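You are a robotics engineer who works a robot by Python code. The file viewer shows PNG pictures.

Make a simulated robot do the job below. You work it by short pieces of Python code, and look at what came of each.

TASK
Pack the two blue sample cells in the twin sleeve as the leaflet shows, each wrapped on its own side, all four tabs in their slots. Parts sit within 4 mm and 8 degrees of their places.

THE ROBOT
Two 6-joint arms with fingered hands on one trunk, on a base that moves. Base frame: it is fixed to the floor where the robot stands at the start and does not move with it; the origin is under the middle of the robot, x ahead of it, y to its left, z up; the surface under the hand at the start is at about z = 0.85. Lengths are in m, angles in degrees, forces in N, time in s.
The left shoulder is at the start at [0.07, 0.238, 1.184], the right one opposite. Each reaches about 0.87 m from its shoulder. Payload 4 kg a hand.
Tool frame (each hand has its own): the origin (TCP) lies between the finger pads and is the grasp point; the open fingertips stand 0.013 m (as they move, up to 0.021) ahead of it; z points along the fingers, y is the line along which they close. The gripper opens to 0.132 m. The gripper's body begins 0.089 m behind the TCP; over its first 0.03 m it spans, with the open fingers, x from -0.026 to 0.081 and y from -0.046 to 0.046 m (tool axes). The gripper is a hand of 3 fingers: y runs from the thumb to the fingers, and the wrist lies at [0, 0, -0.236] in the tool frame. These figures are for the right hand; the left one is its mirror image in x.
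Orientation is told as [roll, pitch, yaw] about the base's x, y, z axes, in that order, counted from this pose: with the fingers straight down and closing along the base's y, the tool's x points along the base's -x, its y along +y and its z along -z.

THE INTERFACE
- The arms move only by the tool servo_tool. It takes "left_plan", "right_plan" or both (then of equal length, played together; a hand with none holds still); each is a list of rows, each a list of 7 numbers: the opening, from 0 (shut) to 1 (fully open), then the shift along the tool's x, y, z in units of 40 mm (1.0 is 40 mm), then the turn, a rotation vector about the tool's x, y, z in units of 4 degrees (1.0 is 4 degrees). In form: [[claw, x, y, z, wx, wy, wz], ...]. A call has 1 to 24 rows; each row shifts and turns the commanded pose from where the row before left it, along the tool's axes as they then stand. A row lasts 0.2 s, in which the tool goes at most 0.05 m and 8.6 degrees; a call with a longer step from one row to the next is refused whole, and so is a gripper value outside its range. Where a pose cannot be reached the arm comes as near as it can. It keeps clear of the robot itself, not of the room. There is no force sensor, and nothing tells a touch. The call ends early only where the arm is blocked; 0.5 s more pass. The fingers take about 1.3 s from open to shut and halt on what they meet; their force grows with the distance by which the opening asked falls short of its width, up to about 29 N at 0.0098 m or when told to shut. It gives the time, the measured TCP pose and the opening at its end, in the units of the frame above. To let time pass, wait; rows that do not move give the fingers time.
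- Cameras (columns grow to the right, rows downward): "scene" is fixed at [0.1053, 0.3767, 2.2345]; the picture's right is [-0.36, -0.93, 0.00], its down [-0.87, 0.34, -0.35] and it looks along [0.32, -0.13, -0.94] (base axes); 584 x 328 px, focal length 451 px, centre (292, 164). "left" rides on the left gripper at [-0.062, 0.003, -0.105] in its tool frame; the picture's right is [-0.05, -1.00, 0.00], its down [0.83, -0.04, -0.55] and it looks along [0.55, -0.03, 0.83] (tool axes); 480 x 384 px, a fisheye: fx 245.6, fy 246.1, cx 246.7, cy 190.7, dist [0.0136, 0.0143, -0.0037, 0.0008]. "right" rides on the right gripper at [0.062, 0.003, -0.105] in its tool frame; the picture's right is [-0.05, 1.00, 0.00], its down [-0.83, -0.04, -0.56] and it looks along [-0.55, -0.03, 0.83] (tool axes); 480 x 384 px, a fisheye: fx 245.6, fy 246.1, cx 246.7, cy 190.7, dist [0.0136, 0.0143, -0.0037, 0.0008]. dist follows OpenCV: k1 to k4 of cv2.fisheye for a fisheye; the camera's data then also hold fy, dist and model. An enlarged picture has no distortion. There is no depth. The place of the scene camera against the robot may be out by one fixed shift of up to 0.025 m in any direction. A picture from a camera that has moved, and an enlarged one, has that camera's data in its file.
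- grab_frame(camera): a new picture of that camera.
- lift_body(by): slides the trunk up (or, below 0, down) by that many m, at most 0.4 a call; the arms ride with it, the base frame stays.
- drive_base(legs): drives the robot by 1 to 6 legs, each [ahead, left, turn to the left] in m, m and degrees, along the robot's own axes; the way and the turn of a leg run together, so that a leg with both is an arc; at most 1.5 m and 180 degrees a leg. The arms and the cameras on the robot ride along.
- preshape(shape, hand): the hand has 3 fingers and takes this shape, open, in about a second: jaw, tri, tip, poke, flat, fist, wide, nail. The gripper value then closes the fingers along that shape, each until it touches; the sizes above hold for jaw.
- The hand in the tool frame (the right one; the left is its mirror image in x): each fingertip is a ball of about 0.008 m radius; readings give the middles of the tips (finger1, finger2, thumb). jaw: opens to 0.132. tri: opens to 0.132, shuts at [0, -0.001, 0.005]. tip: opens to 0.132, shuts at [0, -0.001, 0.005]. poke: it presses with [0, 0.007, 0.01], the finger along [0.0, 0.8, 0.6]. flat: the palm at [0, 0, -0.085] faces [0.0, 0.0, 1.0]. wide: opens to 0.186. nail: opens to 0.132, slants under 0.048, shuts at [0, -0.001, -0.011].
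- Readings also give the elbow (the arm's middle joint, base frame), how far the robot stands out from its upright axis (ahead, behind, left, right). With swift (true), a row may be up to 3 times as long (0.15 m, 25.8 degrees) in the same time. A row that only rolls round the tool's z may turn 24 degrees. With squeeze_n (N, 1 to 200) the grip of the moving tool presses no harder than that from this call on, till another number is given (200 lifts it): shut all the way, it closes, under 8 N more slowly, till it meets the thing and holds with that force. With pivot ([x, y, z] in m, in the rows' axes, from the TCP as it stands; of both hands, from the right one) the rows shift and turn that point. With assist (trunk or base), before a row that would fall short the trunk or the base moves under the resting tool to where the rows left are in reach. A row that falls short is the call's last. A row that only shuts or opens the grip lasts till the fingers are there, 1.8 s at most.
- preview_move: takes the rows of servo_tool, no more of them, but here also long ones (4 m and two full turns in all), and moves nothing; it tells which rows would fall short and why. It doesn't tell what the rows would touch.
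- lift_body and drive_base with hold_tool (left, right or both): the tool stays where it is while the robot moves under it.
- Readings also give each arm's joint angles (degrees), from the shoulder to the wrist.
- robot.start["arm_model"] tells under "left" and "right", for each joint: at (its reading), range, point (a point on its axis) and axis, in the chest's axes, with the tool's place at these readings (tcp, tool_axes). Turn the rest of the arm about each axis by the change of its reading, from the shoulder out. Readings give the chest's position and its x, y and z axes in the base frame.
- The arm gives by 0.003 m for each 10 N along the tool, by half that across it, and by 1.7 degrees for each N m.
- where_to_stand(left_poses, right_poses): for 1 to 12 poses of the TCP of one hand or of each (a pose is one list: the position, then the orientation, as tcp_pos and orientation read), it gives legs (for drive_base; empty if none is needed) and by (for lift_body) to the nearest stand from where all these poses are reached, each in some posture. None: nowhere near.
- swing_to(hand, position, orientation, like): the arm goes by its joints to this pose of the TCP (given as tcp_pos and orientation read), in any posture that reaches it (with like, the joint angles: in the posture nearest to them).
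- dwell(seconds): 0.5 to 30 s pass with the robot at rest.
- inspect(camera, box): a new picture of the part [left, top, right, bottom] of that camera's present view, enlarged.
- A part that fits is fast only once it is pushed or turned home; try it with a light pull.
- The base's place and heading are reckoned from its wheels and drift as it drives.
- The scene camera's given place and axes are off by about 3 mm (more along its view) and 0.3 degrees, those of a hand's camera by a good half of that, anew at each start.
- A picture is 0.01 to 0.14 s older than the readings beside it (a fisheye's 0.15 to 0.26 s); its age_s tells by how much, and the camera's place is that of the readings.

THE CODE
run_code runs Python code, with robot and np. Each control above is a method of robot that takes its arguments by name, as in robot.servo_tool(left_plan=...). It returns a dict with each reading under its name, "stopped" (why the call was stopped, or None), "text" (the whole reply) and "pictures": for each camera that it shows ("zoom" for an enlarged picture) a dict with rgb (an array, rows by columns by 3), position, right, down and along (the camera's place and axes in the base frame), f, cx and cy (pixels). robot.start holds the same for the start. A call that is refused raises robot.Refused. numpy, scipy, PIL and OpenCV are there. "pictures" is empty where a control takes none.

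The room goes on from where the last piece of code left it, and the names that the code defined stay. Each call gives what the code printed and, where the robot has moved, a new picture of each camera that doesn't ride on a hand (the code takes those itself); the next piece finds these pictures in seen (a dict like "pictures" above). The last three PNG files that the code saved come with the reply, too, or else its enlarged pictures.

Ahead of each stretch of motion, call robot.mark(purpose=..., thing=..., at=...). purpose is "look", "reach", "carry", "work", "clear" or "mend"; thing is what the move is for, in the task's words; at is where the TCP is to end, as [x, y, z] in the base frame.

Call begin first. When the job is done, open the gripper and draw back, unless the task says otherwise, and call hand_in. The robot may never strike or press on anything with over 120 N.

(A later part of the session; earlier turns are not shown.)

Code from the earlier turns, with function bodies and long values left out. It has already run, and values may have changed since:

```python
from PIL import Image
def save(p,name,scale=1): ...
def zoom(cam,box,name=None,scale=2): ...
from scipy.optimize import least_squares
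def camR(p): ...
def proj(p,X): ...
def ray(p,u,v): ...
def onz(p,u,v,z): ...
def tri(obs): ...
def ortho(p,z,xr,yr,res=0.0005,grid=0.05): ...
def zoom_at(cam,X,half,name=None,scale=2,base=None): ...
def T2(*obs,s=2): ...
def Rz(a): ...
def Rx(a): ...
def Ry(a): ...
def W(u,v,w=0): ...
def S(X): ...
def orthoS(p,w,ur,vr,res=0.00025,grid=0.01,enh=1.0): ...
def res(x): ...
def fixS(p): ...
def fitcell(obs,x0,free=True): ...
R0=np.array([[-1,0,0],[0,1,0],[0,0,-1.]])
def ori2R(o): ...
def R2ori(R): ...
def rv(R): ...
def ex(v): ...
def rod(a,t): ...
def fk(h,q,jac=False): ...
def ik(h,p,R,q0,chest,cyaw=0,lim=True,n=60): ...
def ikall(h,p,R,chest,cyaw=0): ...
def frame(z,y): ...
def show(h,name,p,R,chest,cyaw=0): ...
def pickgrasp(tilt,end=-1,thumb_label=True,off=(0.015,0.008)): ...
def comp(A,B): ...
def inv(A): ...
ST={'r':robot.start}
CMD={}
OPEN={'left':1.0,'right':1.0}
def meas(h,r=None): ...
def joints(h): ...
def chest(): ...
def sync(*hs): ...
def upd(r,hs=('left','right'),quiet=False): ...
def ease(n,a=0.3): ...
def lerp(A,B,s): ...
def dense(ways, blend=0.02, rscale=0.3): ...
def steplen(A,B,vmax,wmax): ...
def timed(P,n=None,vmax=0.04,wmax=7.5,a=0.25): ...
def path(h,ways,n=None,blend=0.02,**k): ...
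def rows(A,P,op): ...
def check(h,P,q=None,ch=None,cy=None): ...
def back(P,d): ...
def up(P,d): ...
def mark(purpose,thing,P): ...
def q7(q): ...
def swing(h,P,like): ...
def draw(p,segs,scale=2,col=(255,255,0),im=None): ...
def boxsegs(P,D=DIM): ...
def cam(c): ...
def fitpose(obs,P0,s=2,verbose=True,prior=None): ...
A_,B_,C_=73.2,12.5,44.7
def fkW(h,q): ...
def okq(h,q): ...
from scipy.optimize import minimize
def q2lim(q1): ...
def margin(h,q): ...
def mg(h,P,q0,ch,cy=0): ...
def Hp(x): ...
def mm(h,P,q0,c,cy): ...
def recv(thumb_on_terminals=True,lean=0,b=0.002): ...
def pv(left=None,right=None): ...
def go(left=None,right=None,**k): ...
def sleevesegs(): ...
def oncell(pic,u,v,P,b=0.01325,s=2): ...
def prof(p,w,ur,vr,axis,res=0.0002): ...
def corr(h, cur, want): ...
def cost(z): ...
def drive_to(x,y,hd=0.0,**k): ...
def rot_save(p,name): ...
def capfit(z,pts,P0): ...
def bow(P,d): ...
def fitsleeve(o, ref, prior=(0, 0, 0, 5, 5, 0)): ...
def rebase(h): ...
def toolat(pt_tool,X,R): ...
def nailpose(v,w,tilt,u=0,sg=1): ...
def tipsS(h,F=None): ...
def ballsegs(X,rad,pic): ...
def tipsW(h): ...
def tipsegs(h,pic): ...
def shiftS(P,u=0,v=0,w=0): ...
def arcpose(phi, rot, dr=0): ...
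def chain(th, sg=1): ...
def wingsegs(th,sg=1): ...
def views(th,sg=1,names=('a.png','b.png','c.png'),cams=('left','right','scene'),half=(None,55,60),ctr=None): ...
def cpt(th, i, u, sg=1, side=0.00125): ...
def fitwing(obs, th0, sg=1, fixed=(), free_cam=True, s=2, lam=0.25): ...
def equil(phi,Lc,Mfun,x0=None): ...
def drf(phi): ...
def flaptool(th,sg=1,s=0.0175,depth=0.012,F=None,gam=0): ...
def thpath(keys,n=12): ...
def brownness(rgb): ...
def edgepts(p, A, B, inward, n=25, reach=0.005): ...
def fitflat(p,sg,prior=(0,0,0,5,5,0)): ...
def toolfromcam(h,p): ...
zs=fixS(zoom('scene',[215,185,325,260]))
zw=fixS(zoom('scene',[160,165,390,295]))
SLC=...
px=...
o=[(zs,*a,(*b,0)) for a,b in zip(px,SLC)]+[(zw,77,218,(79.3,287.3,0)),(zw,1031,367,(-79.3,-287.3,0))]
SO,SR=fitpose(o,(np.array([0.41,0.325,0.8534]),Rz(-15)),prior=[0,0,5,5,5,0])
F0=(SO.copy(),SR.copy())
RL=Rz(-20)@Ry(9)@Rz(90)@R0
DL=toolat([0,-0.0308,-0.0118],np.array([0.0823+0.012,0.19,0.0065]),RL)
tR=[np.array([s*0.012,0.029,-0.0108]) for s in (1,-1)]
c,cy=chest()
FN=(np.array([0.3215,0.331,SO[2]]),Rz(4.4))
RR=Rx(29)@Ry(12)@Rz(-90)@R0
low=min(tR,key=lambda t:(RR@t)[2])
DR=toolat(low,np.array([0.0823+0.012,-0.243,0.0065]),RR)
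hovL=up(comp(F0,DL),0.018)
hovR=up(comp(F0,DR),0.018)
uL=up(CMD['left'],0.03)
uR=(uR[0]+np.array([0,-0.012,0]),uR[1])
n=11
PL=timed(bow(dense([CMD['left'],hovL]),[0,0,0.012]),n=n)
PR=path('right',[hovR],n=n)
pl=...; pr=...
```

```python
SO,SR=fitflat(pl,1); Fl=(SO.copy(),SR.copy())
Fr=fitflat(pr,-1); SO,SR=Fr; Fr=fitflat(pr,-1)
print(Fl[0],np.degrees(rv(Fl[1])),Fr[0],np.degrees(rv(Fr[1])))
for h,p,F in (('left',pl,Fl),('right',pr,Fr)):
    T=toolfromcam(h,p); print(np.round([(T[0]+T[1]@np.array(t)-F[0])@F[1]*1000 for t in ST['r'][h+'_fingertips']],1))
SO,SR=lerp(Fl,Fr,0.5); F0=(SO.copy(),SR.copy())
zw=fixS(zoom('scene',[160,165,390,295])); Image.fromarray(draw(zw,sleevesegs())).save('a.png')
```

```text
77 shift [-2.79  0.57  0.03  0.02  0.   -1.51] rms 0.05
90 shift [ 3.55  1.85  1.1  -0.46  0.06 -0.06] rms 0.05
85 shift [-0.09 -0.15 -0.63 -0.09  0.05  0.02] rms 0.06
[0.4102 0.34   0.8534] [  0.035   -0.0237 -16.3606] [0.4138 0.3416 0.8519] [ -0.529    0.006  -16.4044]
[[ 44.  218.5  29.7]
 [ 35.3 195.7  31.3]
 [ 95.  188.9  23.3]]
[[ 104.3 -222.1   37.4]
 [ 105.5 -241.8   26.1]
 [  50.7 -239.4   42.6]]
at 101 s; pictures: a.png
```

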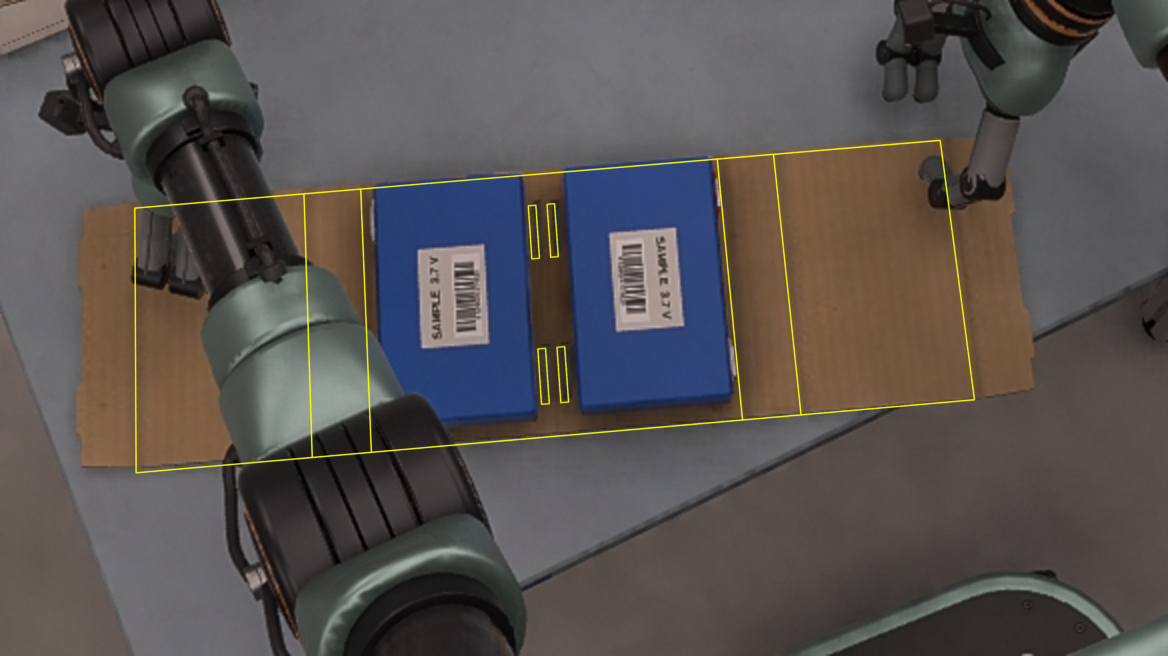

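```python
SO=np.array([SO[0],SO[1],0.853]); SR=Rz(-16.38); F0=(SO.copy(),SR.copy()); FN=(np.array([0.3215,0.331,0.853]),Rz(4.4))
dL=shiftS(CMD['left'],w=-17.5); dR=shiftS(CMD['right'],u=-11.5,w=-19.8)
rL0=comp(inv(F0),dL); rR0=comp(inv(F0),dR)
relL=(rL0[0]+np.array([-0.008,0,0]),rL0[1]); relR=(rR0[0]+np.array([-0.0075,0,0]),rR0[1])
PL=path('left',[dL],n=3); PR=path('right',[dR],n=3)
PL+=[comp(F0,lerp(rL0,relL,k)) for k in (0.4,0.9)]; PR+=[comp(F0,lerp(rR0,relR,k)) for k in (0.4,0.9)]
for s in (0.03,0.08,0.15,0.22,0.27): F=lerp(F0,FN,s); PL.append(comp(F,relL)); PR.append(comp(F,relR))
if pv(left=PL+[comp(lerp(F0,FN,s),relL) for s in (0.6,1)],right=PR+[comp(lerp(F0,FN,s),relR) for s in (0.6,1)]):
    mark('carry','twin sleeve, to the table edge',comp(FN,relL))
    r=go(left=PL,right=PR); print(r['left_fingertips'],r['right_fingertips'])
    SO,SR=F
    pl=cam('left'); Image.fromarray(draw(pl,wingsegs((0,0,0)))).save('a.png')
    pr=cam('right'); Image.fromarray(draw(pr,wingsegs((0,0,0),-1))).save('b.png')
```

```text
left every row is in reach
right every row is in reach
t 103.5 stopped: None chest [-0.0259, 0.1789, 1.4347]
  left [0.4818 0.525  0.8527] [9.0, 0.1, 60.9] w 0.0427 err mm [ 0.3 -0.6 -1. ] deg [-0.1  0.1  0.1] q [ 26.  10.  55.   4. -88. 146.]
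  right [0.4031 0.1023 0.8595] [-11.8, 29.0, -99.0] w 0.0425 err mm [ 2.   0.4 -0.4] deg [-0.  -0.1  0.1] q [  9.  -6.  75.  25. -92.   6.]
[[-0.0119, 0.0293, -0.0108], [0.0124, 0.0294, -0.0115], [0.0009, -0.0311, -0.0127]] [[0.0117, 0.0293, -0.0116], [-0.0124, 0.029, -0.011], [0.0005, -0.031, -0.0129]]
at 103 s; pictures: scene, a.png, b.png
```

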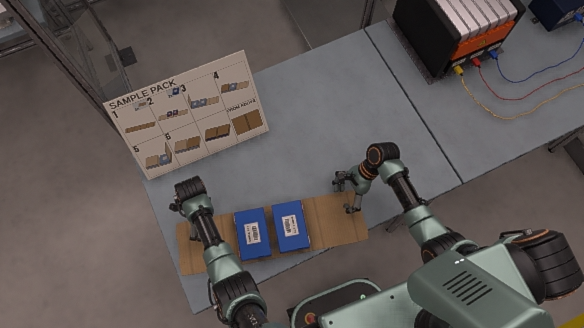

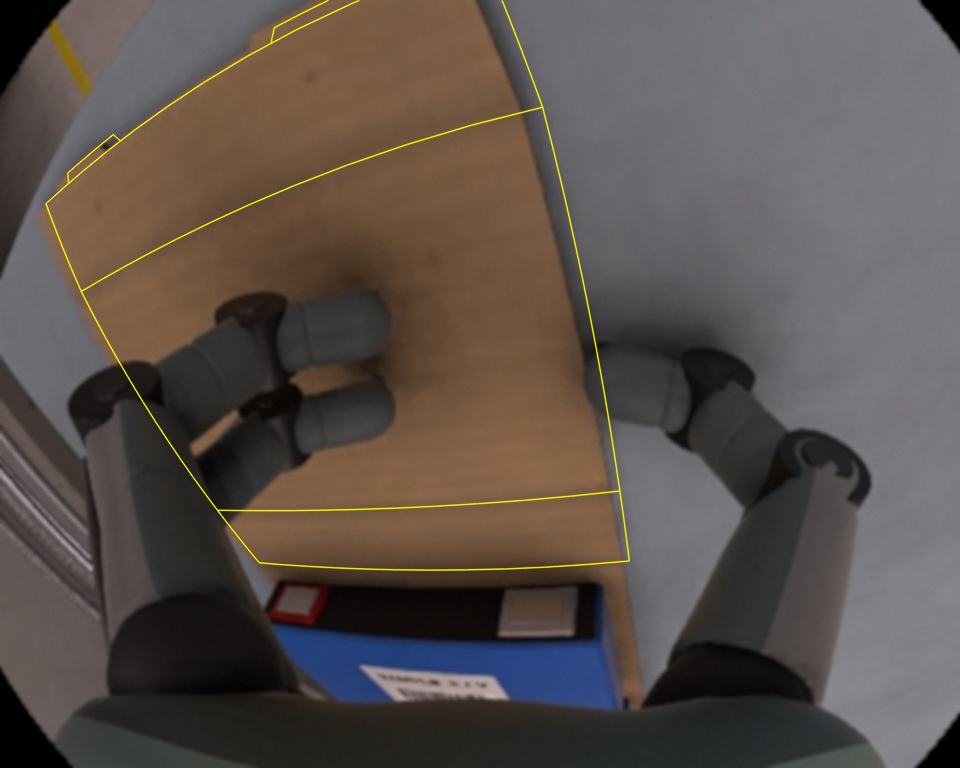

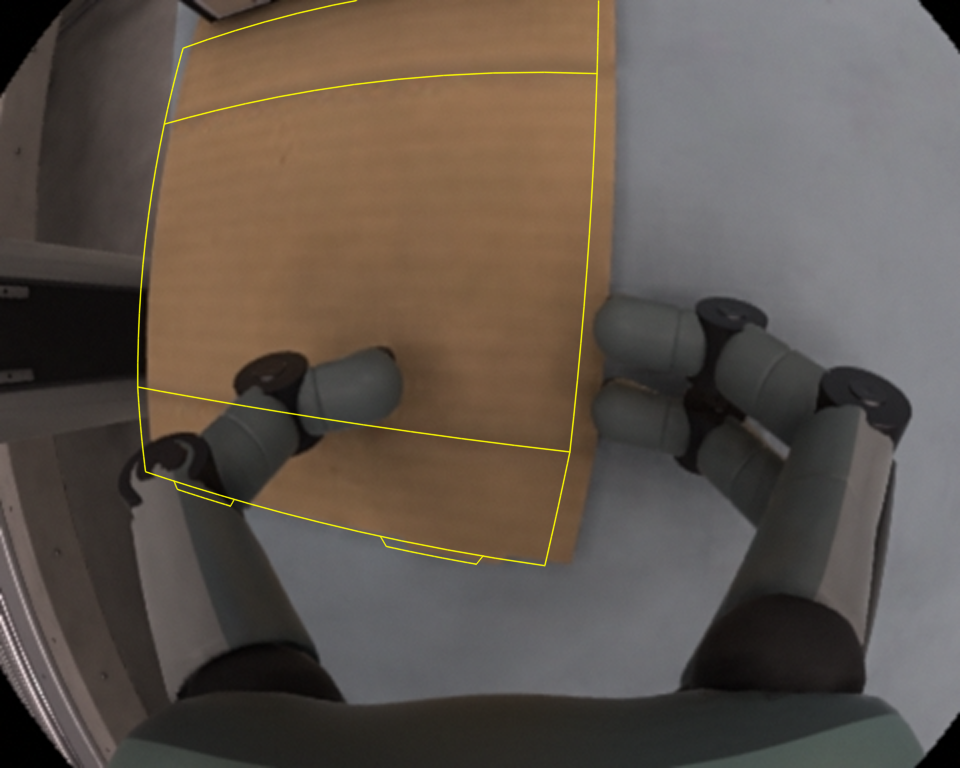

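```python
PL=[];PR=[]
for s in ease(12):
    F=lerp(F0,FN,0.27+0.73*s)
    PL.append(comp(F,(relL[0]+np.array([0.001*s,0,0]),relL[1]))); PR.append(comp(F,(relR[0]+np.array([-0.005*s,0,0]),relR[1])))
if pv(left=PL,right=PR):
    r=go(left=PL,right=PR); print(r['left_fingertips'],r['right_fingertips'])
    SO,SR=FN[0].copy(),FN[1].copy()
    pl=cam('left'); Image.fromarray(draw(pl,wingsegs((0,0,0)))).save('a.png')
    pr=cam('right'); Image.fromarray(draw(pr,wingsegs((0,0,0),-1))).save('b.png')
    zw=fixS(zoom('scene',[170,185,400,315])); Image.fromarray(draw(zw,sleevesegs())).save('c.png')
```

```text
left every row is in reach
right every row is in reach
t 106.9 stopped: None chest [-0.026, 0.179, 1.4346]
  left [0.3653 0.5339 0.8519] [9.1, 0.1, 76.3] w 0.0427 err mm [ 1.2 -2.7 -1.8] deg [-0.1  0.1  0.4] q [  3.  17.  84.  14. -96. 164.]
  right [0.3936 0.1062 0.8615] [-12.0, 28.8, -84.2] w 0.043 err mm [2.3 0.  1.6] deg [-0.2  0.  -0.1] q [ 13.  -7.  70.  20. -97.  -6.]
[[-0.0119, 0.0293, -0.0108], [0.0124, 0.0294, -0.0115], [0.0009, -0.0311, -0.0127]] [[0.0117, 0.0293, -0.0116], [-0.0124, 0.029, -0.011], [0.0005, -0.031, -0.0129]]
at 107 s; pictures: scene, a.png, b.png, c.png
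```

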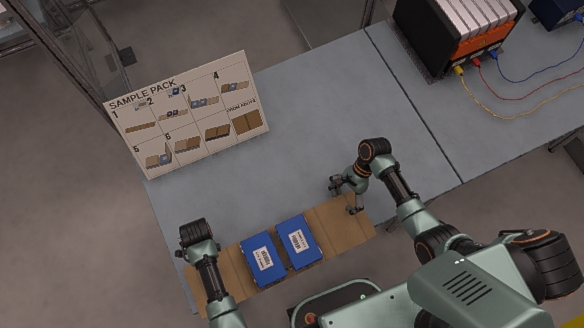

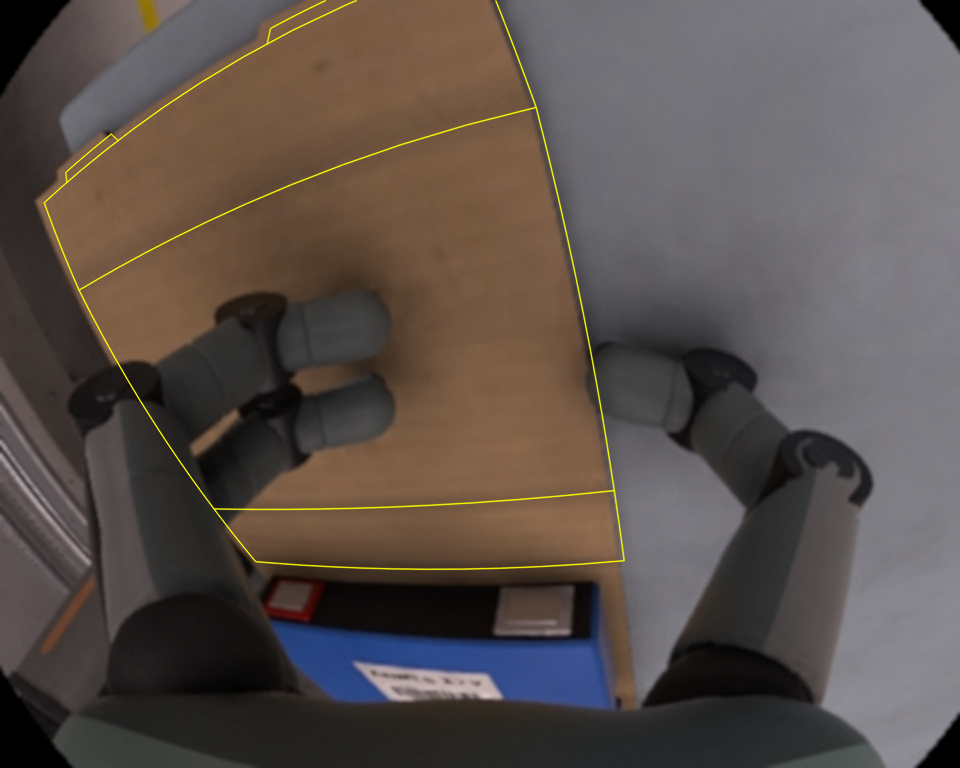

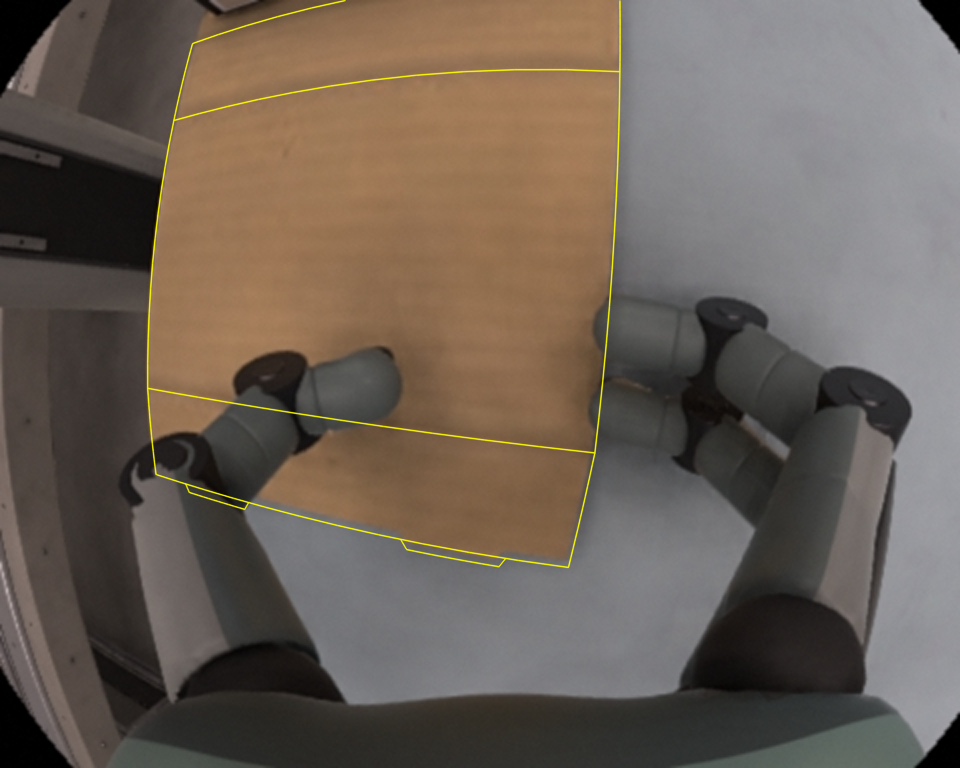

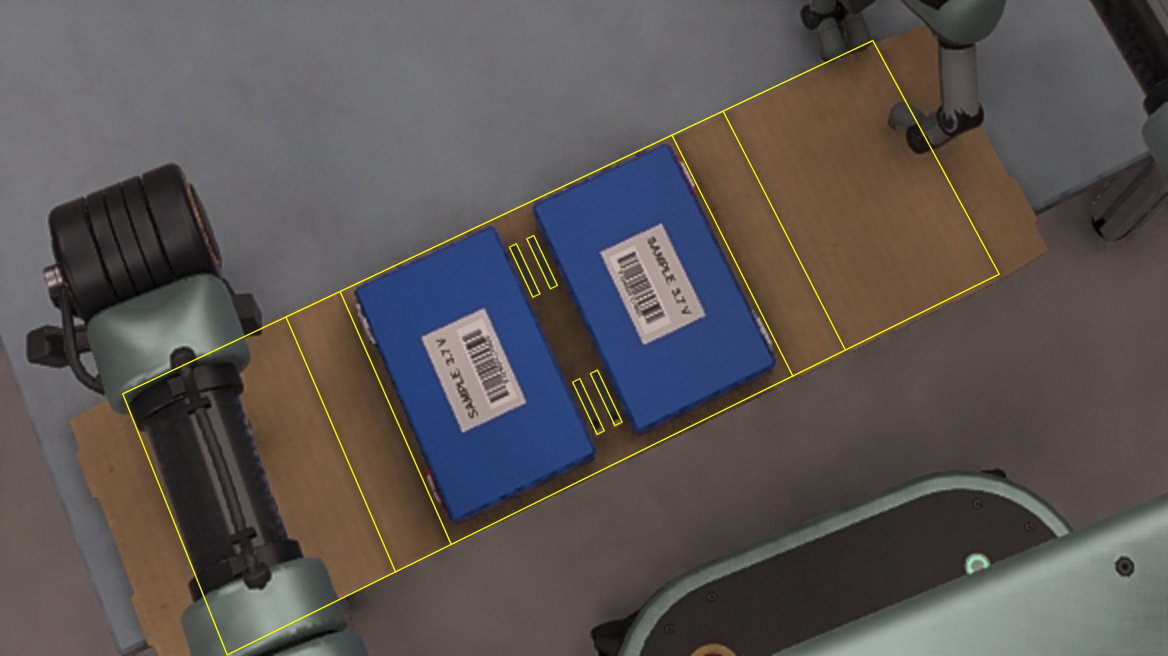

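```python
Fl=fitflat(pl,1); Fr=fitflat(pr,-1); print(Fl[0],np.degrees(rv(Fl[1])),Fr[0],np.degrees(rv(Fr[1])))
SO=np.r_[(Fl[0][:2]+Fr[0][:2])/2,0.853]; SR=Rz((np.degrees(rv(Fl[1]))[2]+np.degrees(rv(Fr[1]))[2])/2); print(SO)
keys=[(0,0,6),(20,15,8),(55,15,8),(90,12,8),(90,20,60),(90,30,112),(90,55,110),(90,78,100)]
PK=[flaptool(t,1) for t in keys]; PK=[back(PK[0],0.05)]+PK+[back(PK[-1],0.05)]
def presspose(az,el,sg=1,u=0.0,v=0.035,w=0.045,roll=0):
    az,el=np.radians([az,el]); z=SR@np.array([np.cos(el)*np.cos(az),sg*np.cos(el)*np.sin(az),-np.sin(el)])
    y=np.cross(z,[0,0,1.])*sg; R=frame(z,y)@Rz(roll); return W(u,sg*v,w)-0.005*z,R
def standcost(x,verbose=False):
    bx,by,hd,z,az,el=x; cc=np.array([bx,by,z]); q=np.array([-20,20,60,50,50,150.]); ms=[]; pen=0
    for B in PK:
        q,e=ik('left',*B,q,cc,hd,lim=False,n=25); m=margin('left',q)-e*2000; ms.append(m); pen+=max(0,22-abs(q[4]))**2*0.05
        if verbose: print(np.round(q),round(m,1))
    qr=np.array([0,0,80,70,-70,0.])
    for w in (0.07,0.043):
        qr,e=ik('right',*presspose(az,el,w=w),qr,cc,hd,lim=False,n=25); m=margin('right',qr)-e*2000; ms.append(m)
        if verbose: print('R',np.round(qr),round(m,1))
    return sum(max(0,5-m)**2 for m in ms)+pen+0.002*hd**2+0.02*(el-35)**2+0.004*(az-90)**2+2e3*max(0,bx+0.02)**2+200*(z-1.40)**2
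xs0=np.array([-0.08,0.05,35,1.36,100,30]); scs=np.array([.02,.02,5,.02,6,4])
so=minimize(lambda z:standcost(xs0+z*scs),np.zeros(6),method='Nelder-Mead',options=dict(maxfev=350,initial_simplex=np.vstack([np.zeros(6),1.2*np.eye(6)])))
XS=xs0+so.x*scs; print(XS,so.fun); standcost(XS,True)
```

```text
50 shift [ 10.14 -32.24 103.4    0.     0.    -0.4 ] rms 0.0
95 shift [-0.77  2.8  -0.3   0.03  0.02 -0.19] rms 0.08
[0.3303 0.2987 0.9564] [0.     0.     4.0036] [0.3214 0.3338 0.8528] [0.0327 0.0148 4.2099]
[0.3258 0.3163 0.853 ]
[-0.0483  0.1332 15.2355  1.4625 99.7032  9.8353] 667.6221801985165
[ -7.  16.  21.  -9.  79. 192.] -10.1
[  2.  15.  12. -12.  79. 192.] -10.0
[-28.  18.  71.  -3.  48. 155.] 8.3
[-39.  12.  94.  -6.  36. 116.] 13.6
[-42.  -3.  99. -23.  35.  87.] 6.4
[-41.  -7.  94. -26.  39.  25.] 2.3
[-38.  -8.  87. -24.  42. -40.] 1.5
[-34. -11.  75. -23.  48. -68.] -1.0
[-26. -10.  60. -19.  55. -87.] -0.9
[-32.  -9.  61. -19.  60. -87.] 0.1
R [ 13. -11.  42.  75. -75. -33.] -2.3
R [ 25. -10.  17.  81. -72. -47.] -0.6
at 107 s; pictures: none, as the robot has not moved
```

```python
SO=np.array([0.3208,0.3335,0.853]); SR=Rz(4.25)
PK=[flaptool(t,1) for t in keys]; PK=[back(PK[0],0.05)]+PK+[back(PK[-1],0.05)]
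for hd,bx,by,z in ((0,-0.11,0.10,1.33),(0,-0.11,0.10,1.25),(20,-0.1,0.05,1.33),(40,-0.08,0.03,1.33),(40,-0.08,0.03,1.25),(-15,-0.12,0.15,1.33)):
    print('--',hd,bx,by,z); standcost([bx,by,hd,z,100,30],True)
```

```text
-- 0 -0.11 0.1 1.33
[-46.  35.  77.  34.  56. 180.] -4.0
[-39.  35.  76.  33.  50. 181.] -4.4
[-55.  48. 101.  60.  50. 123.] 5.3
[-63.  52. 121.  76.  50.  66.] 1.4
[-57.  23. 128.  58.  27.  29.] 4.6
[-54.  11. 125.  38.  22. -19.] 6.0
[-52.   7. 120.  25.  23. -71.] 7.2
[-48.  -1. 112.   7.  26. -83.] 8.1
[-44.  -4. 103.   3.  31. -93.] 5.7
[-51.  -5. 104.   1.  37. -92.] 4.9
R [ 22. -36.  57.  27. -83.  -3.] -27.0
R [ 23. -34.  50.  30. -79.  -6.] -24.4
-- 0 -0.11 0.1 1.25
[-63.  51.  97.  59.  59. 165.] 1.5
[-55.  51.  97.  60.  52. 164.] 3.9
[-79.  83. 116.  92.  79. 110.] -37.0
[-86. 102. 134. 103. 100.  59.] -67.0
[-93. 137. 144. 124. 131.  28.] -15.9
[-98. 160. 141. 151. 146. -12.] -31.2
[-102.  169.  136.  167.  148.  -61.] -33.0
[-107.  182.  130.  191.  146.  -66.] -35.1
[-111.  186.  121.  196.  142.  -78.] -38.7
[-119.  187.  122.  201.  150.  -73.] -40.1
R [ 20. -42.  71.  21. -94.   4.] -33.6
R [ 20. -40.  67.  23. -90.   2.] -31.6
-- 20 -0.1 0.05 1.33
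[-21.  32.  69.  -4.  47. 206.] -17.1
[-13.  29.  66. -11.  44. 210.] -19.1
[-26.  37.  92.   5.  28. 166.] 3.0
[-34.  37. 113.  26.  15. 107.] 15.4
[-37.  17. 122. -39.   9. 122.] 10.9
[-37.   8. 120. -53.  14.  68.] 12.1
[-36.   4. 115. -48.  18.  -1.] 13.9
[-35.  -2. 108. -47.  24. -32.] 7.2
[-33.  -4.  99. -40.  29. -55.] 5.2
[-40.  -2. 102. -33.  32. -60.] 7.7
R [ 14. -26.  76.  34. -81.   8.] -17.2
R [ 15. -24.  71.  36. -77.   5.] -15.6
-- 40 -0.08 0.03 1.33
[  3.  19.  56. -45.  54. 227.] -27.7
[ 10.  15.  49. -49.  53. 227.] -27.4
[ -1.  17.  80. -59.  40. 210.] -19.0
[-11.  12. 103. -80.  33. 195.] -11.5
[-21.  -3. 113. -97.  37. 165.] 3.5
[-23.  -8. 112. -96.  39.  98.] 1.3
[-24.  -9. 107. -91.  39.  28.] 0.1
[-25. -13. 101. -85.  40.  -7.] -3.3
[-23. -13.  92. -77.  41. -31.] -3.2
[-30.  -8.  97. -71.  42. -33.] 1.2
R [  3. -10.  97.  45. -75.  22.] -0.4
R [  3.  -9.  92.  46. -71.  18.] 0.4
-- 40 -0.08 0.03 1.25
[ -5.  24.  80. -48.  42. 242.] -35.2
[  2.  19.  75. -57.  42. 245.] -36.7
[ -4.  22.  96. -71.  33. 231.] -29.4
[-11.  17. 117. -99.  32. 222.] -24.8
[ -19.   -5.  127. -115.   42.  187.] -7.6
[ -23.  -12.  126. -114.   44.  118.] -2.5
[ -25.  -14.  123. -110.   44.   48.] -4.1
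[ -28.  -19.  118. -105.   44.   13.] -9.0
[-28. -18. 110. -96.  43. -11.] -8.6
[-35. -12. 115. -88.  42. -14.] -2.7
R [  6. -12. 108.  40. -85.  31.] -2.9
R [  5. -11. 104.  42. -81.  28.] -2.0
-- -15 -0.12 0.15 1.33
[-57.  28.  79.  46.  66. 171.] 0.6
[-53.  31.  80.  50.  61. 169.] 1.4
[-68.  42. 104.  68.  64. 116.] -1.2
[-74.  42. 123.  74.  62.  64.] -4.1
[-66.  13. 129.  56.  38.  27.] -0.1
[-63.   3. 126.  43.  33. -26.] 1.7
[-59.  -1. 121.  35.  34. -83.] 3.3
[-55.  -7. 113.  24.  35. -99.] 2.4
[ -50.   -8.  103.   21.   39. -110.] 1.2
[ -56.  -12.  103.   14.   45. -104.] -2.2
R [ 32. -40.  36.  27. -81. -10.] -28.3
R [ 39. -37.  20.  34. -73. -15.] -24.2
at 107 s; pictures: none, as the robot has not moved
```

```python
STL=np.array([-0.12,0.112,-2.0,1.325])
keys=[(0,0,12),(20,15,10),(55,15,8),(90,12,8),(90,20,60),(90,30,112),(90,55,110),(90,78,100)]
PK=[flaptool(t,1) for t in keys]; PK=[back(PK[0],0.07)]+PK+[back(PK[-1],0.05)]
standcost([STL[0]+0.004,STL[1],STL[2],STL[3],100,30],True)
cS=np.array([STL[0]+0.004,STL[1],STL[3]])
qLp,e=ik('left',*PK[0],[-46,35,77,34,56,168],cS,STL[2]); print(qLp,e)
qRp=qLp*np.array([1,1,1,1,1,1.])
# mirror pose for the right hand
pL,RLp=fk('left',qLp); M=np.diag([1,-1,1.]); pRm=M@pL; RRm=frame(M@RLp[:,2],M@RLp[:,1])
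sol=ikall('right',pRm,RRm,np.zeros(3)); print([(np.round(q),round(m)) for q,m in sol]); print(joints('left'),joints('right'))
c,cy=chest()
for h,qe in (('left',qLp),('right',max(sol,key=lambda s:s[1])[0])):
    q0=joints(h)
    for s in np.linspace(0,1,7): p,R=fkW(h,q0+(qe-q0)*s); print(h,np.round(p,3),np.round(R[:,2],2),np.round(R[:,1],2))
```

```text
[-51.  34.  80.  38.  58. 171.] 0.7
[-42.  35.  80.  38.  50. 171.] 0.7
[-58.  49. 103.  64.  51. 117.] 4.0
[-65.  51. 123.  78.  52.  64.] 0.6
[-58.  20. 129.  59.  27.  26.] 4.2
[-55.   9. 126.  39.  22. -21.] 5.6
[-52.   4. 121.  26.  23. -73.] 6.7
[-49.  -3. 114.   9.  26. -85.] 6.1
[-45.  -5. 104.   5.  31. -96.] 4.0
[-52.  -7. 105.   2.  37. -93.] 2.8
R [ 23. -36.  55.  27. -84.  -3.] -26.9
R [ 25. -34.  49.  30. -80.  -6.] -24.3
[-50.8834  34.305   80.3102  37.913   58.4187 170.6366] 1.246422252540825e-05
[(array([ -51.,   34.,   81., -142.,  -58.,  -10.]), 15), (array([-51.,  34.,  81.,  38.,  58., 170.]), 2)]
[  2.9  16.6  84.4  14.3 -96.  164.4] [ 13.1  -7.4  69.8  20.4 -97.2  -6.2]
left [0.366 0.534 0.855] [-0.15  0.04 -0.99] [-0.96  0.24  0.15]
left [0.373 0.553 0.806] [ 0.14  0.03 -0.99] [-0.97  0.22 -0.13]
left [0.372 0.574 0.786] [ 0.41  0.04 -0.91] [-0.9   0.2  -0.39]
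left [0.36  0.597 0.795] [ 0.65  0.05 -0.76] [-0.75  0.18 -0.63]
left [0.332 0.622 0.831] [ 0.83  0.08 -0.55] [-0.55  0.17 -0.82]
left [0.289 0.647 0.89 ] [ 0.95  0.1  -0.29] [-0.3   0.18 -0.94]
left [0.229 0.669 0.965] [ 0.99  0.11 -0.  ] [-0.02  0.21 -0.98]
right [0.393 0.107 0.863] [-0.25  0.45 -0.86] [ 0.96  0.2  -0.18]
right [ 0.314 -0.08   0.776] [-0.28 -0.11 -0.95] [ 0.95  0.12 -0.29]
right [ 0.243 -0.26   0.785] [-0.24 -0.64 -0.73] [ 0.9   0.13 -0.42]
right [ 0.212 -0.383  0.859] [-0.02 -0.95 -0.32] [ 0.78  0.19 -0.6 ]
right [ 0.225 -0.424  0.94 ] [ 0.38 -0.92  0.05] [ 0.55  0.19 -0.81]
right [ 0.247 -0.388  0.98 ] [ 0.79 -0.59  0.17] [ 0.25  0.06 -0.97]
right [ 0.232 -0.31   0.965] [ 0.99 -0.11 -0.  ] [-0.02 -0.21 -0.98]
at 107 s; pictures: none, as the robot has not moved
```

```python
c,cy=chest()
def shiftframe(P,frm,to):
    A=(np.array([frm[0],frm[1],frm[3]]),Rz(frm[2])); B=(np.array([to[0],to[1],to[3]]),Rz(to[2])); return comp(B,comp(inv(A),P))
NOW=[c[0],c[1],cy,c[2]]; THEN=[cS[0],cS[1],STL[2],cS[2]]
stbR=(np.array([0.30,0.11,1.01]),frame([0.08,0.9,-0.45],[1,0,0])); print(mg('right',stbR,joints('right'),cS,STL[2]))
eR=shiftframe(stbR,THEN,NOW)
offL=shiftS(CMD['left'],u=5,w=6); offR=shiftS(CMD['right'],u=5,w=6)
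upL=up(offL,0.05); q0,_=ik('left',*upL,joints('left'),c,cy)
qe=qLp.copy(); qe[5]=163
Pj=[]
for s in np.linspace(0,1,80):
    k=np.array([s**1.5,s,s,s,s**0.85,s]); q=q0+(qe-q0)*k; q[2]+=22*np.sin(np.pi*s); Pj.append(fkW('left',q))
print(np.round([p for p,R in Pj[::8]],3).tolist())
PL=timed(dense([CMD['left'],offL,upL],0.004)[:-1]+Pj,wmax=8,a=0.15); n=len(PL)
PR=path('right',[offR,up(offR,0.05),eR],blend=0.004,n=n)
Q=check('left',PL); check('right',PR); print(n)
roll=[shiftframe(B,THEN,NOW) for B in PK[3::2]]
print(robot.preview_move(left_plan=rows(CMD['left'],PL+roll,0.33))['text'][:400]); pv(right=PR)
```

```text
(np.float64(-0.8), array([   2.,  -10.,  113.,   55., -102.,   19.]))
[[0.369, 0.537, 0.91], [0.468, 0.528, 0.939], [0.522, 0.514, 0.986], [0.546, 0.499, 1.032], [0.548, 0.491, 1.065], [0.532, 0.494, 1.077], [0.502, 0.511, 1.069], [0.457, 0.541, 1.043], [0.395, 0.581, 1.009], [0.313, 0.628, 0.978]]
left n 26 min margin 3 at 3 [   3.   20.   94.   18. -101.  166.] end [-51.  34.  80.  38.  58. 163.] max dq 15.0 err 0.0000
right n 26 min margin -1 at 25 [   2.  -10.  113.   55. -102.   19.] end [   2.  -10.  113.   55. -102.   19.] max dq 3.0 err 0.0000
26
Traceback (most recent call last):
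  File "code84", line 19, in <module>
    print(robot.preview_move(left_plan=rows(CMD['left'],PL+roll,0.33))['text'][:400]); pv(right=PR)
          ~~~~~~~~~~~~~~~~~~^^^^^^^^^^^^^^^^^^^^^^^^^^^^^^^^^^^^^^^^^^
Refused: the rows must be a list of 1 to 24 entries
at 107 s; pictures: none, as the robot has not moved
```

```python
def wristpath(h,q0,qe,bowv=(0,0,0),n=80):
    # TCP on a (bowed) line; the three wrist joints run evenly, the first three follow
    p0=fkW(h,q0)[0]; p1=fkW(h,qe)[0]; c,cy=chest(); q=np.array(q0,float); out=[]; Q=[]
    for s in np.linspace(0,1,n):
        q[3:]=(q0+(qe-q0)*s)[3:]; p=Rz(cy).T@(p0+(p1-p0)*s+np.array(bowv)*np.sin(np.pi*s)-c)
        for i in range(20):
            a,b,J,_=fk(h,q,True); e=p-a
            if np.linalg.norm(e)<2e-5: break
            J=J[:3,:3]; q[:3]+=np.degrees(J.T@np.linalg.solve(J@J.T+1e-4*np.eye(3),e))
        out.append(fkW(h,q)); Q.append(q.copy())
    Q=np.array(Q); print(h,'wristpath margin',round(min(margin(h,q) for q in Q),1),np.round(Q[::n//4]).tolist()); return out
Pj=wristpath('left',q0,qe,(0.02,0,0.02))
PL=timed(dense([CMD['left'],offL,upL],0.004)[:-1]+Pj,wmax=8,a=0.15); n=len(PL)
stbR=(np.array([0.30,0.09,1.0]),frame([0.08,0.9,-0.45],[1,0,0])); eR=shiftframe(stbR,THEN,NOW)
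PR=path('right',[offR,up(offR,0.05),eR],blend=0.004,n=n)
Q=check('left',PL); check('right',PR); print(n)
print(robot.preview_move(left_plan=rows(CMD['left'],PL[-20:]+roll,0.33))['text'][:400]); pv(right=PR)
```

```text
left wristpath margin -669.5 [[3.0, 20.0, 93.0, 18.0, -105.0, 166.0], [-28.0, 42.0, 118.0, 23.0, -64.0, 166.0], [-58.0, 97.0, 117.0, 28.0, -22.0, 165.0], [132.0, -606.0, 260.0, 33.0, 19.0, 164.0]]
left n 67 min margin -153 at 54 [-86. 103. 114. -64. -54. 478.] end [-55.  87. 123.  38. -54. 376.] max dq 84.0 err 0.0953
right n 67 min margin 1 at 18 [  13.   -8.   80.   21. -106.   -2.] end [  1.  -5. 112.  60. -99.  19.] max dq 1.0 err 0.0000
67
left hand would fall short: row 1, 2, 3, 4, 5, 6, 7, 8, 9, 10, 11, 12, 13, 14, 15, 16, 17, 18, 19, 20, 21, 22, 23, 24 (row 1: joint 6 at its end (1 is at the shoulder); short by 0.157 m and 96.0 degrees; another posture of the arm reaches the last pose; with assist the robot looks for a place from which the rows are in reach)
left fingertips at the last pose, as now bent (base frame): [[0.27, 0.37
right every row is in reach
at 107 s; pictures: scene
```

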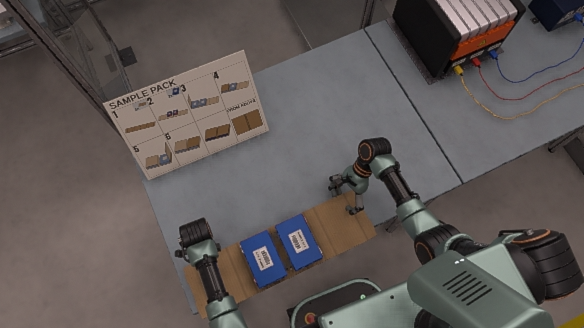

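```python
def jointpath(h,q0,qe,zmin,n=70,xfree=None):
    ss=np.linspace(0,1,15); c,cy=chest()
    def Qs(x,ss): return np.array([q0+(qe-q0)*s+np.r_[x[:4][[0,1,2]],0,x[3],0]*np.sin(np.pi*s)+np.r_[x[4:][[0,1,2]],0,x[7],0]*np.sin(2*np.pi*s) for s in ss])
    def res(x):
        Q=Qs(x,ss); P=np.array([Rz(cy)@fk(h,q)[0]+c for q in Q])
        return np.r_[np.diff(P,axis=0).ravel()*10,np.maximum(0,zmin-P[:,2])*100,[max(0,3-margin(h,q))*0.2 for q in Q],x*0.008]
    x=least_squares(res,np.zeros(8),x_scale=10).x; Q=Qs(x,np.linspace(0,1,n)); P=[fkW(h,q) for q in Q]
    print(np.round([p for p,R in P[::n//7]],3).tolist(),np.round(Q[n//2])); return P
Pj=jointpath('left',q0,qe,0.91)
PL=timed(dense([CMD['left'],offL,upL],0.004)[:-1]+Pj,wmax=8,a=0.15); n=len(PL)
PR=path('right',[offR,up(offR,0.05),eR],blend=0.004,n=n)
Q=check('left',PL); check('right',PR); print(n)
print(robot.preview_move(left_plan=rows(CMD['left'],PL[-20:]+roll,0.33))['text'][:400]); pv(right=PR)
```

```text
[[0.369, 0.537, 0.91], [0.366, 0.558, 0.913], [0.359, 0.571, 0.915], [0.343, 0.582, 0.911], [0.321, 0.599, 0.914], [0.297, 0.627, 0.935], [0.267, 0.658, 0.959]] [-43.  52. 109.  28. -22. 165.]
left n 19 min margin 3 at 2 [   2.   20.   94.   18. -104.  166.] end [-51.  34.  80.  38.  58. 163.] max dq 17.0 err 0.0000
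right n 19 min margin 1 at 4 [  13.   -8.   79.   20. -105.   -3.] end [  1.  -5. 112.  60. -99.  19.] max dq 4.0 err 0.0000
19
every row is in reach
left fingertips at the last pose, as now bent (base frame): [[0.27, 0.378, 0.989], [0.27, 0.379, 1.013], [0.262, 0.438, 0.998]]
right every row is in reach
at 107 s; pictures: scene
```

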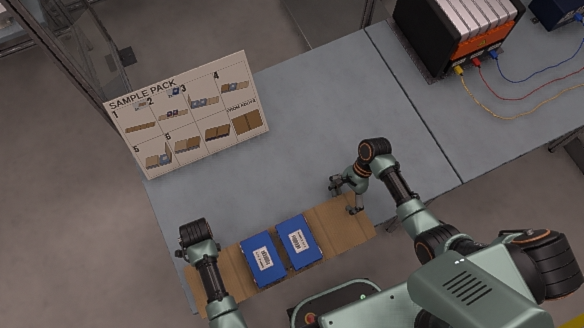

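```python
mark('reach','left end flap of the twin sleeve',PK[0])
r=go(left=PL,right=PR)
if joints('left')[4]>30:
    upd(robot.preshape(shape='jaw',hand='left'),quiet=True); OPEN['left']=1.0
    r=drive_to(STL[0],STL[1],STL[2])
    r=upd(robot.lift_body(by=float(STL[3]-chest()[0][2]))); sync()
    print(r['left_elbow'],r['stands out'])
    pl=cam('left'); Image.fromarray(draw(pl,wingsegs((0,0,0)))).save('a.png')
    pr=cam('right'); Image.fromarray(draw(pr,sleevesegs())).save('b.png')
```

```text
t 111.7 stopped: None chest [-0.0293, 0.18, 1.4349]
  left [0.2272 0.6677 0.9635] [-89.8, -19.5, 96.5] w 0.0423 err mm [-2.1 -1.6 -1.5] deg [-0.2  0.2  0.2] q [-51.  34.  81.  38.  58. 162.]
  right [0.3923 0.1738 1.1113] [4.3, 63.5, -88.0] w 0.0426 err mm [1.8 1.3 1.7] deg [0.1 0.1 0.1] q [   2.   -5.  112.   60. -100.   20.]
t 114.5 stopped: None chest [-0.1223, 0.1132, 1.4347]
  left [0.1509 0.593  0.9642] [-89.7, -19.5, 94.7] w 0.1307 err mm [-1.1 -9.9 -0.8] deg [-0.2  0.3 -0.3] q [-51.  34.  81.  38.  58. 162.]
  right [0.299  0.0953 1.1107] [4.4, 63.5, -89.7] w 0.0426 err mm [-2.9 -7.3  1.1] deg [ 0.1  0.1 -0.4] q [   2.   -5.  112.   60. -100.   20.]
[-0.1179, 0.1168, -1.3]
t 116.4 stopped: None chest [-0.1209, 0.1138, 1.3273]
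  left [0.1514 0.5933 0.8528] [-89.7, -19.5, 94.7] w 0.1307 err mm [  -0.6   -9.6 -112.2] deg [-0.2  0.3 -0.3] q [-51.  34.  81.  38.  58. 163.]
  right [0.3011 0.096  1.003 ] [4.4, 63.5, -89.7] w 0.0426 err mm [  -0.8   -6.6 -106.6] deg [ 0.1  0.1 -0.4] q [  2.  -5. 112.  60. -99.  19.]
[-0.2307, 0.5319, 1.1369] [0.497, 0.271, 0.56, 0.296]
at 116 s; pictures: scene, a.png, b.png
```

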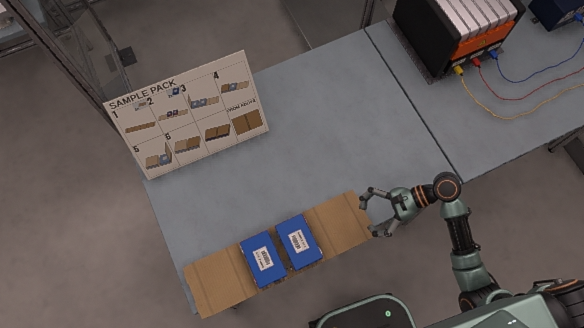

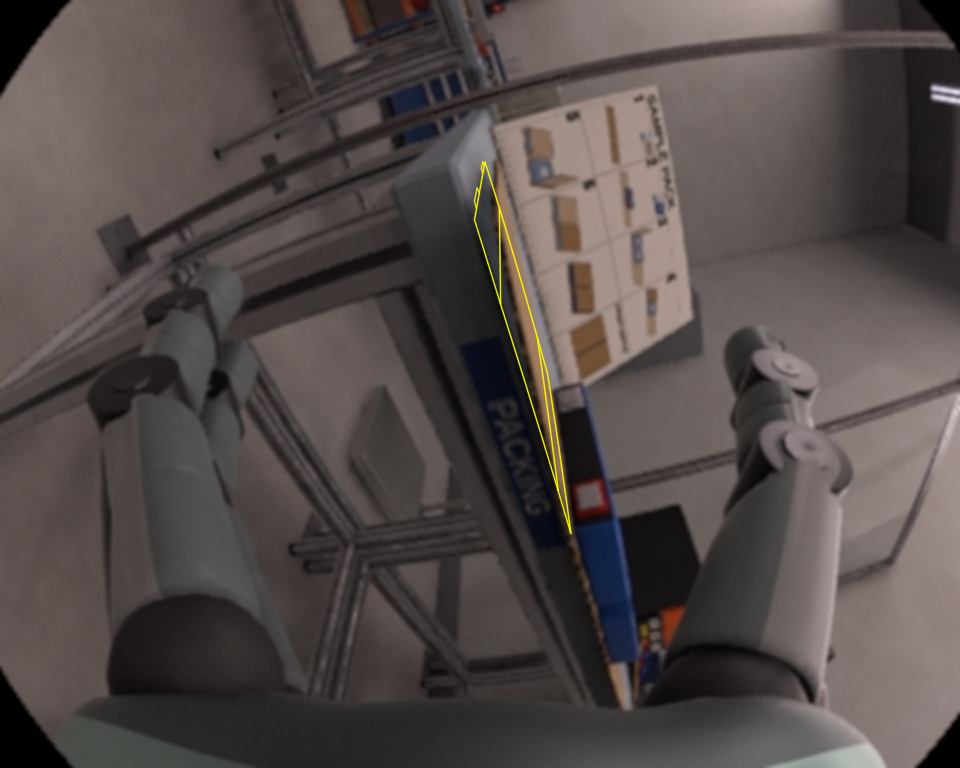

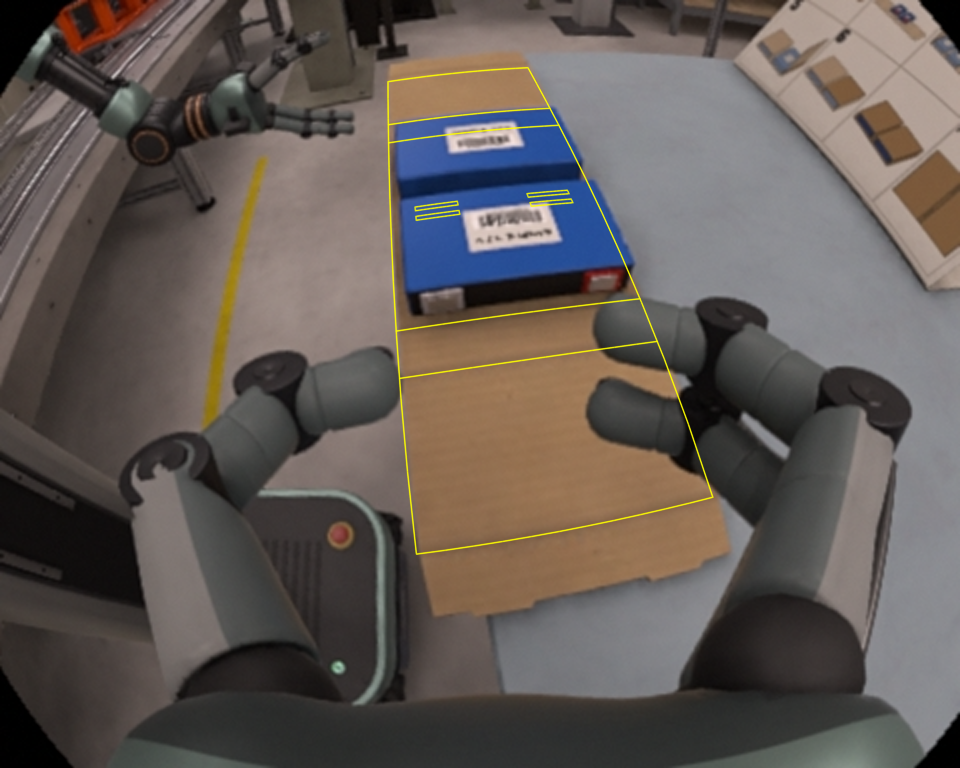

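```python
zl=zoom('left',[205,60,305,180]); Image.fromarray(draw(zl,wingsegs((0,0,0)))).save('a.png')
zl2=zoom('left',[245,180,345,370]); Image.fromarray(draw(zl2,wingsegs((0,0,0))+boxsegs((W(0,0.0585,0.01325),SR@Rz(180)@Rx(90))))).save('b.png')
zw=fixS(zoom('scene',[170,190,400,325])); Image.fromarray(draw(zw,sleevesegs()+wingsegs((0,0,0))+wingsegs((0,0,0),-1))).save('c.png')
```

```text
at 116 s; pictures: a.png, b.png, c.png
```

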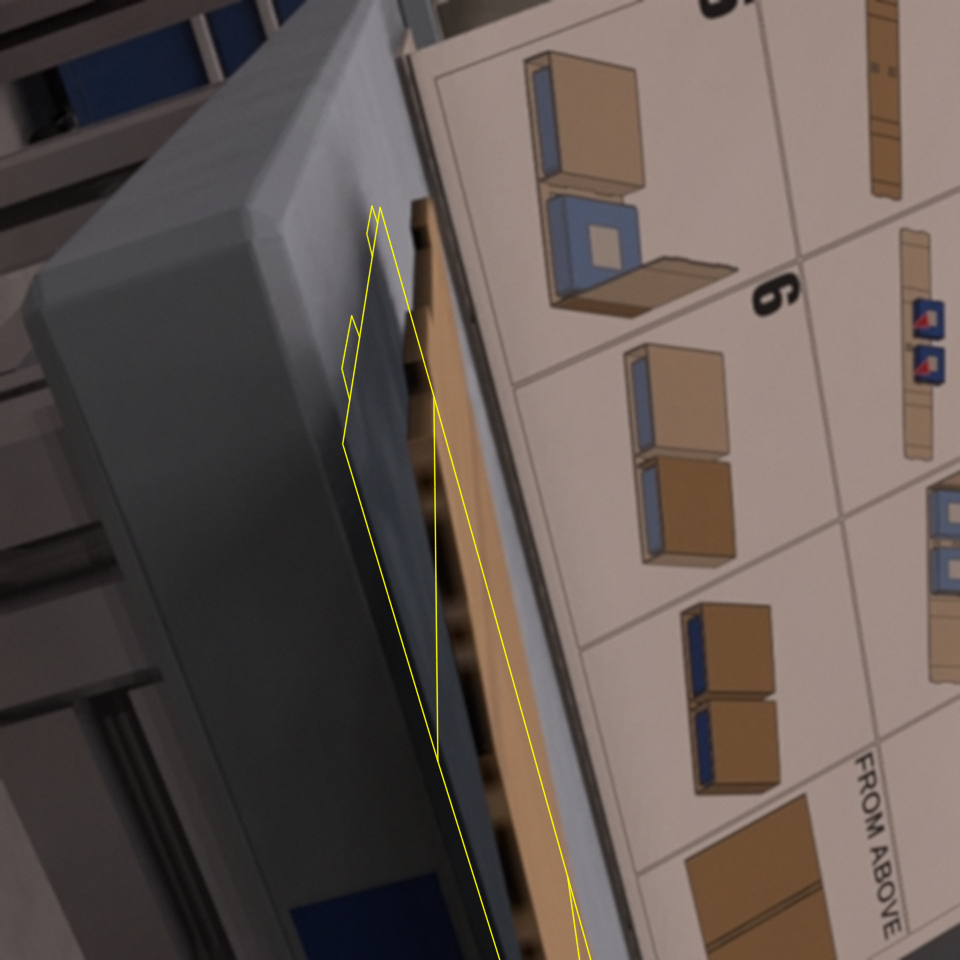

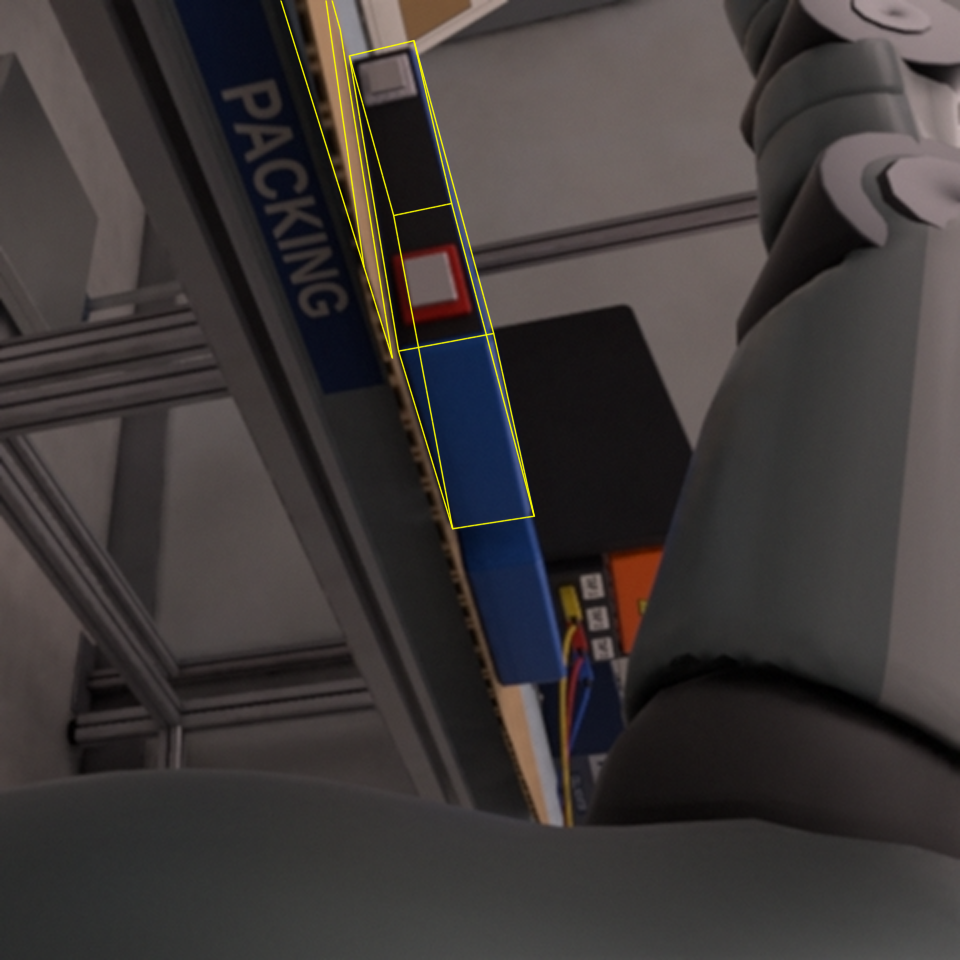

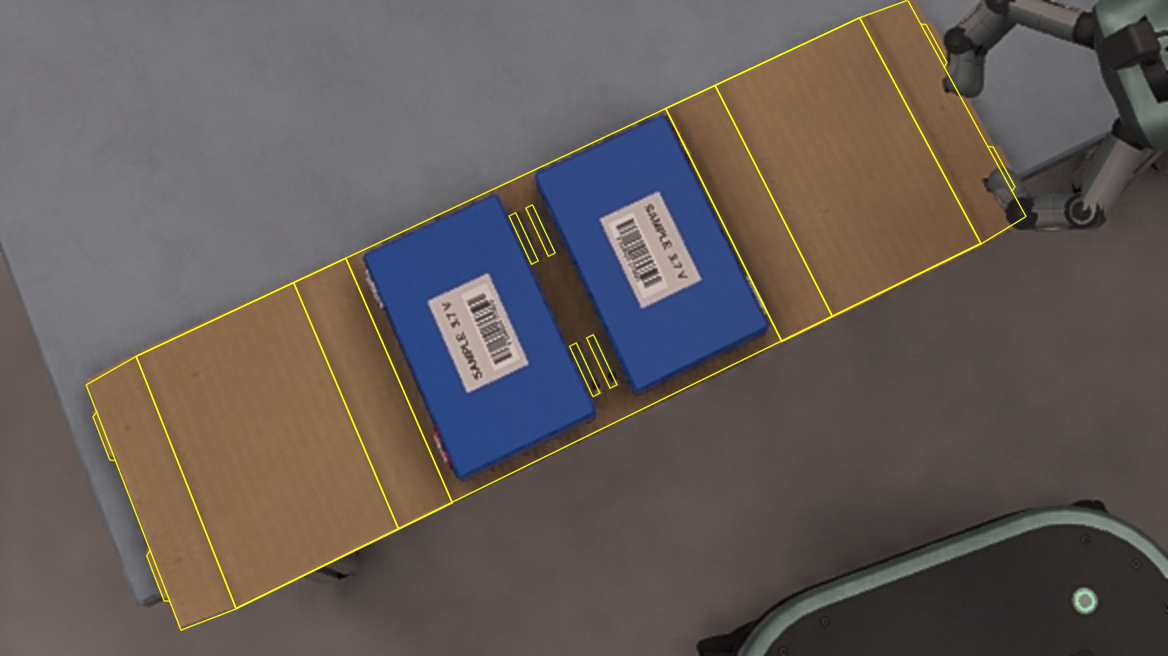

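```python
PLL=(W(0,0.0583,0.01325),SR@Rz(180)@Rx(90)); PLR=(W(0.0009,-0.0585,0.01325),SR@Rx(90))
def cellpt(P,a,b,c_): return P[0]+P[1]@np.array([a,b,c_])/1000
obs=[(zl,420,437,3,-.0793,0),(zl,421,202,3,.0793,0),(zl,487,755,2,-.0823,0)]
fx=[(zl2,488,338,cellpt(PLL,A_,B_,C_)),(zl2,401,353,cellpt(PLL,A_,-B_,C_)),(zl2,411,47,cellpt(PLL,-A_,B_,C_)),(zl2,561,678,cellpt(PLR,-A_,B_,C_))]
th=fitwing(obs,np.array([1,2,0.]),fixed=fx)
d=ray(zl,420/2,437/2); t=((W(-.0793,0,0)-zl['position'])@SR[:,0])/(d@SR[:,0]); print('near corner',S(zl['position']+t*d)*1000)
print(S(meas('left')[0])*1000,S(toolfromcam('left',zl)[0])*1000)
```

```text
angles [2.6 0.  0.9] abs [2.6 2.6 3.5] cam [-0.4  1.1  1.2] res [0.3 0.2 0.4 0.4 0.9 0.3 1.4]
chain mm [[112.0, -1.2], [147.5, 0.3], [253.1, 5.2], [287.1, 7.3], [290.1, 7.5]]
near corner [-79.3    285.7935   6.2704]
[-149.6808  271.6396   -0.2   ] [-150.001   269.8006    1.1136]
at 116 s; pictures: none, as the robot has not moved
```

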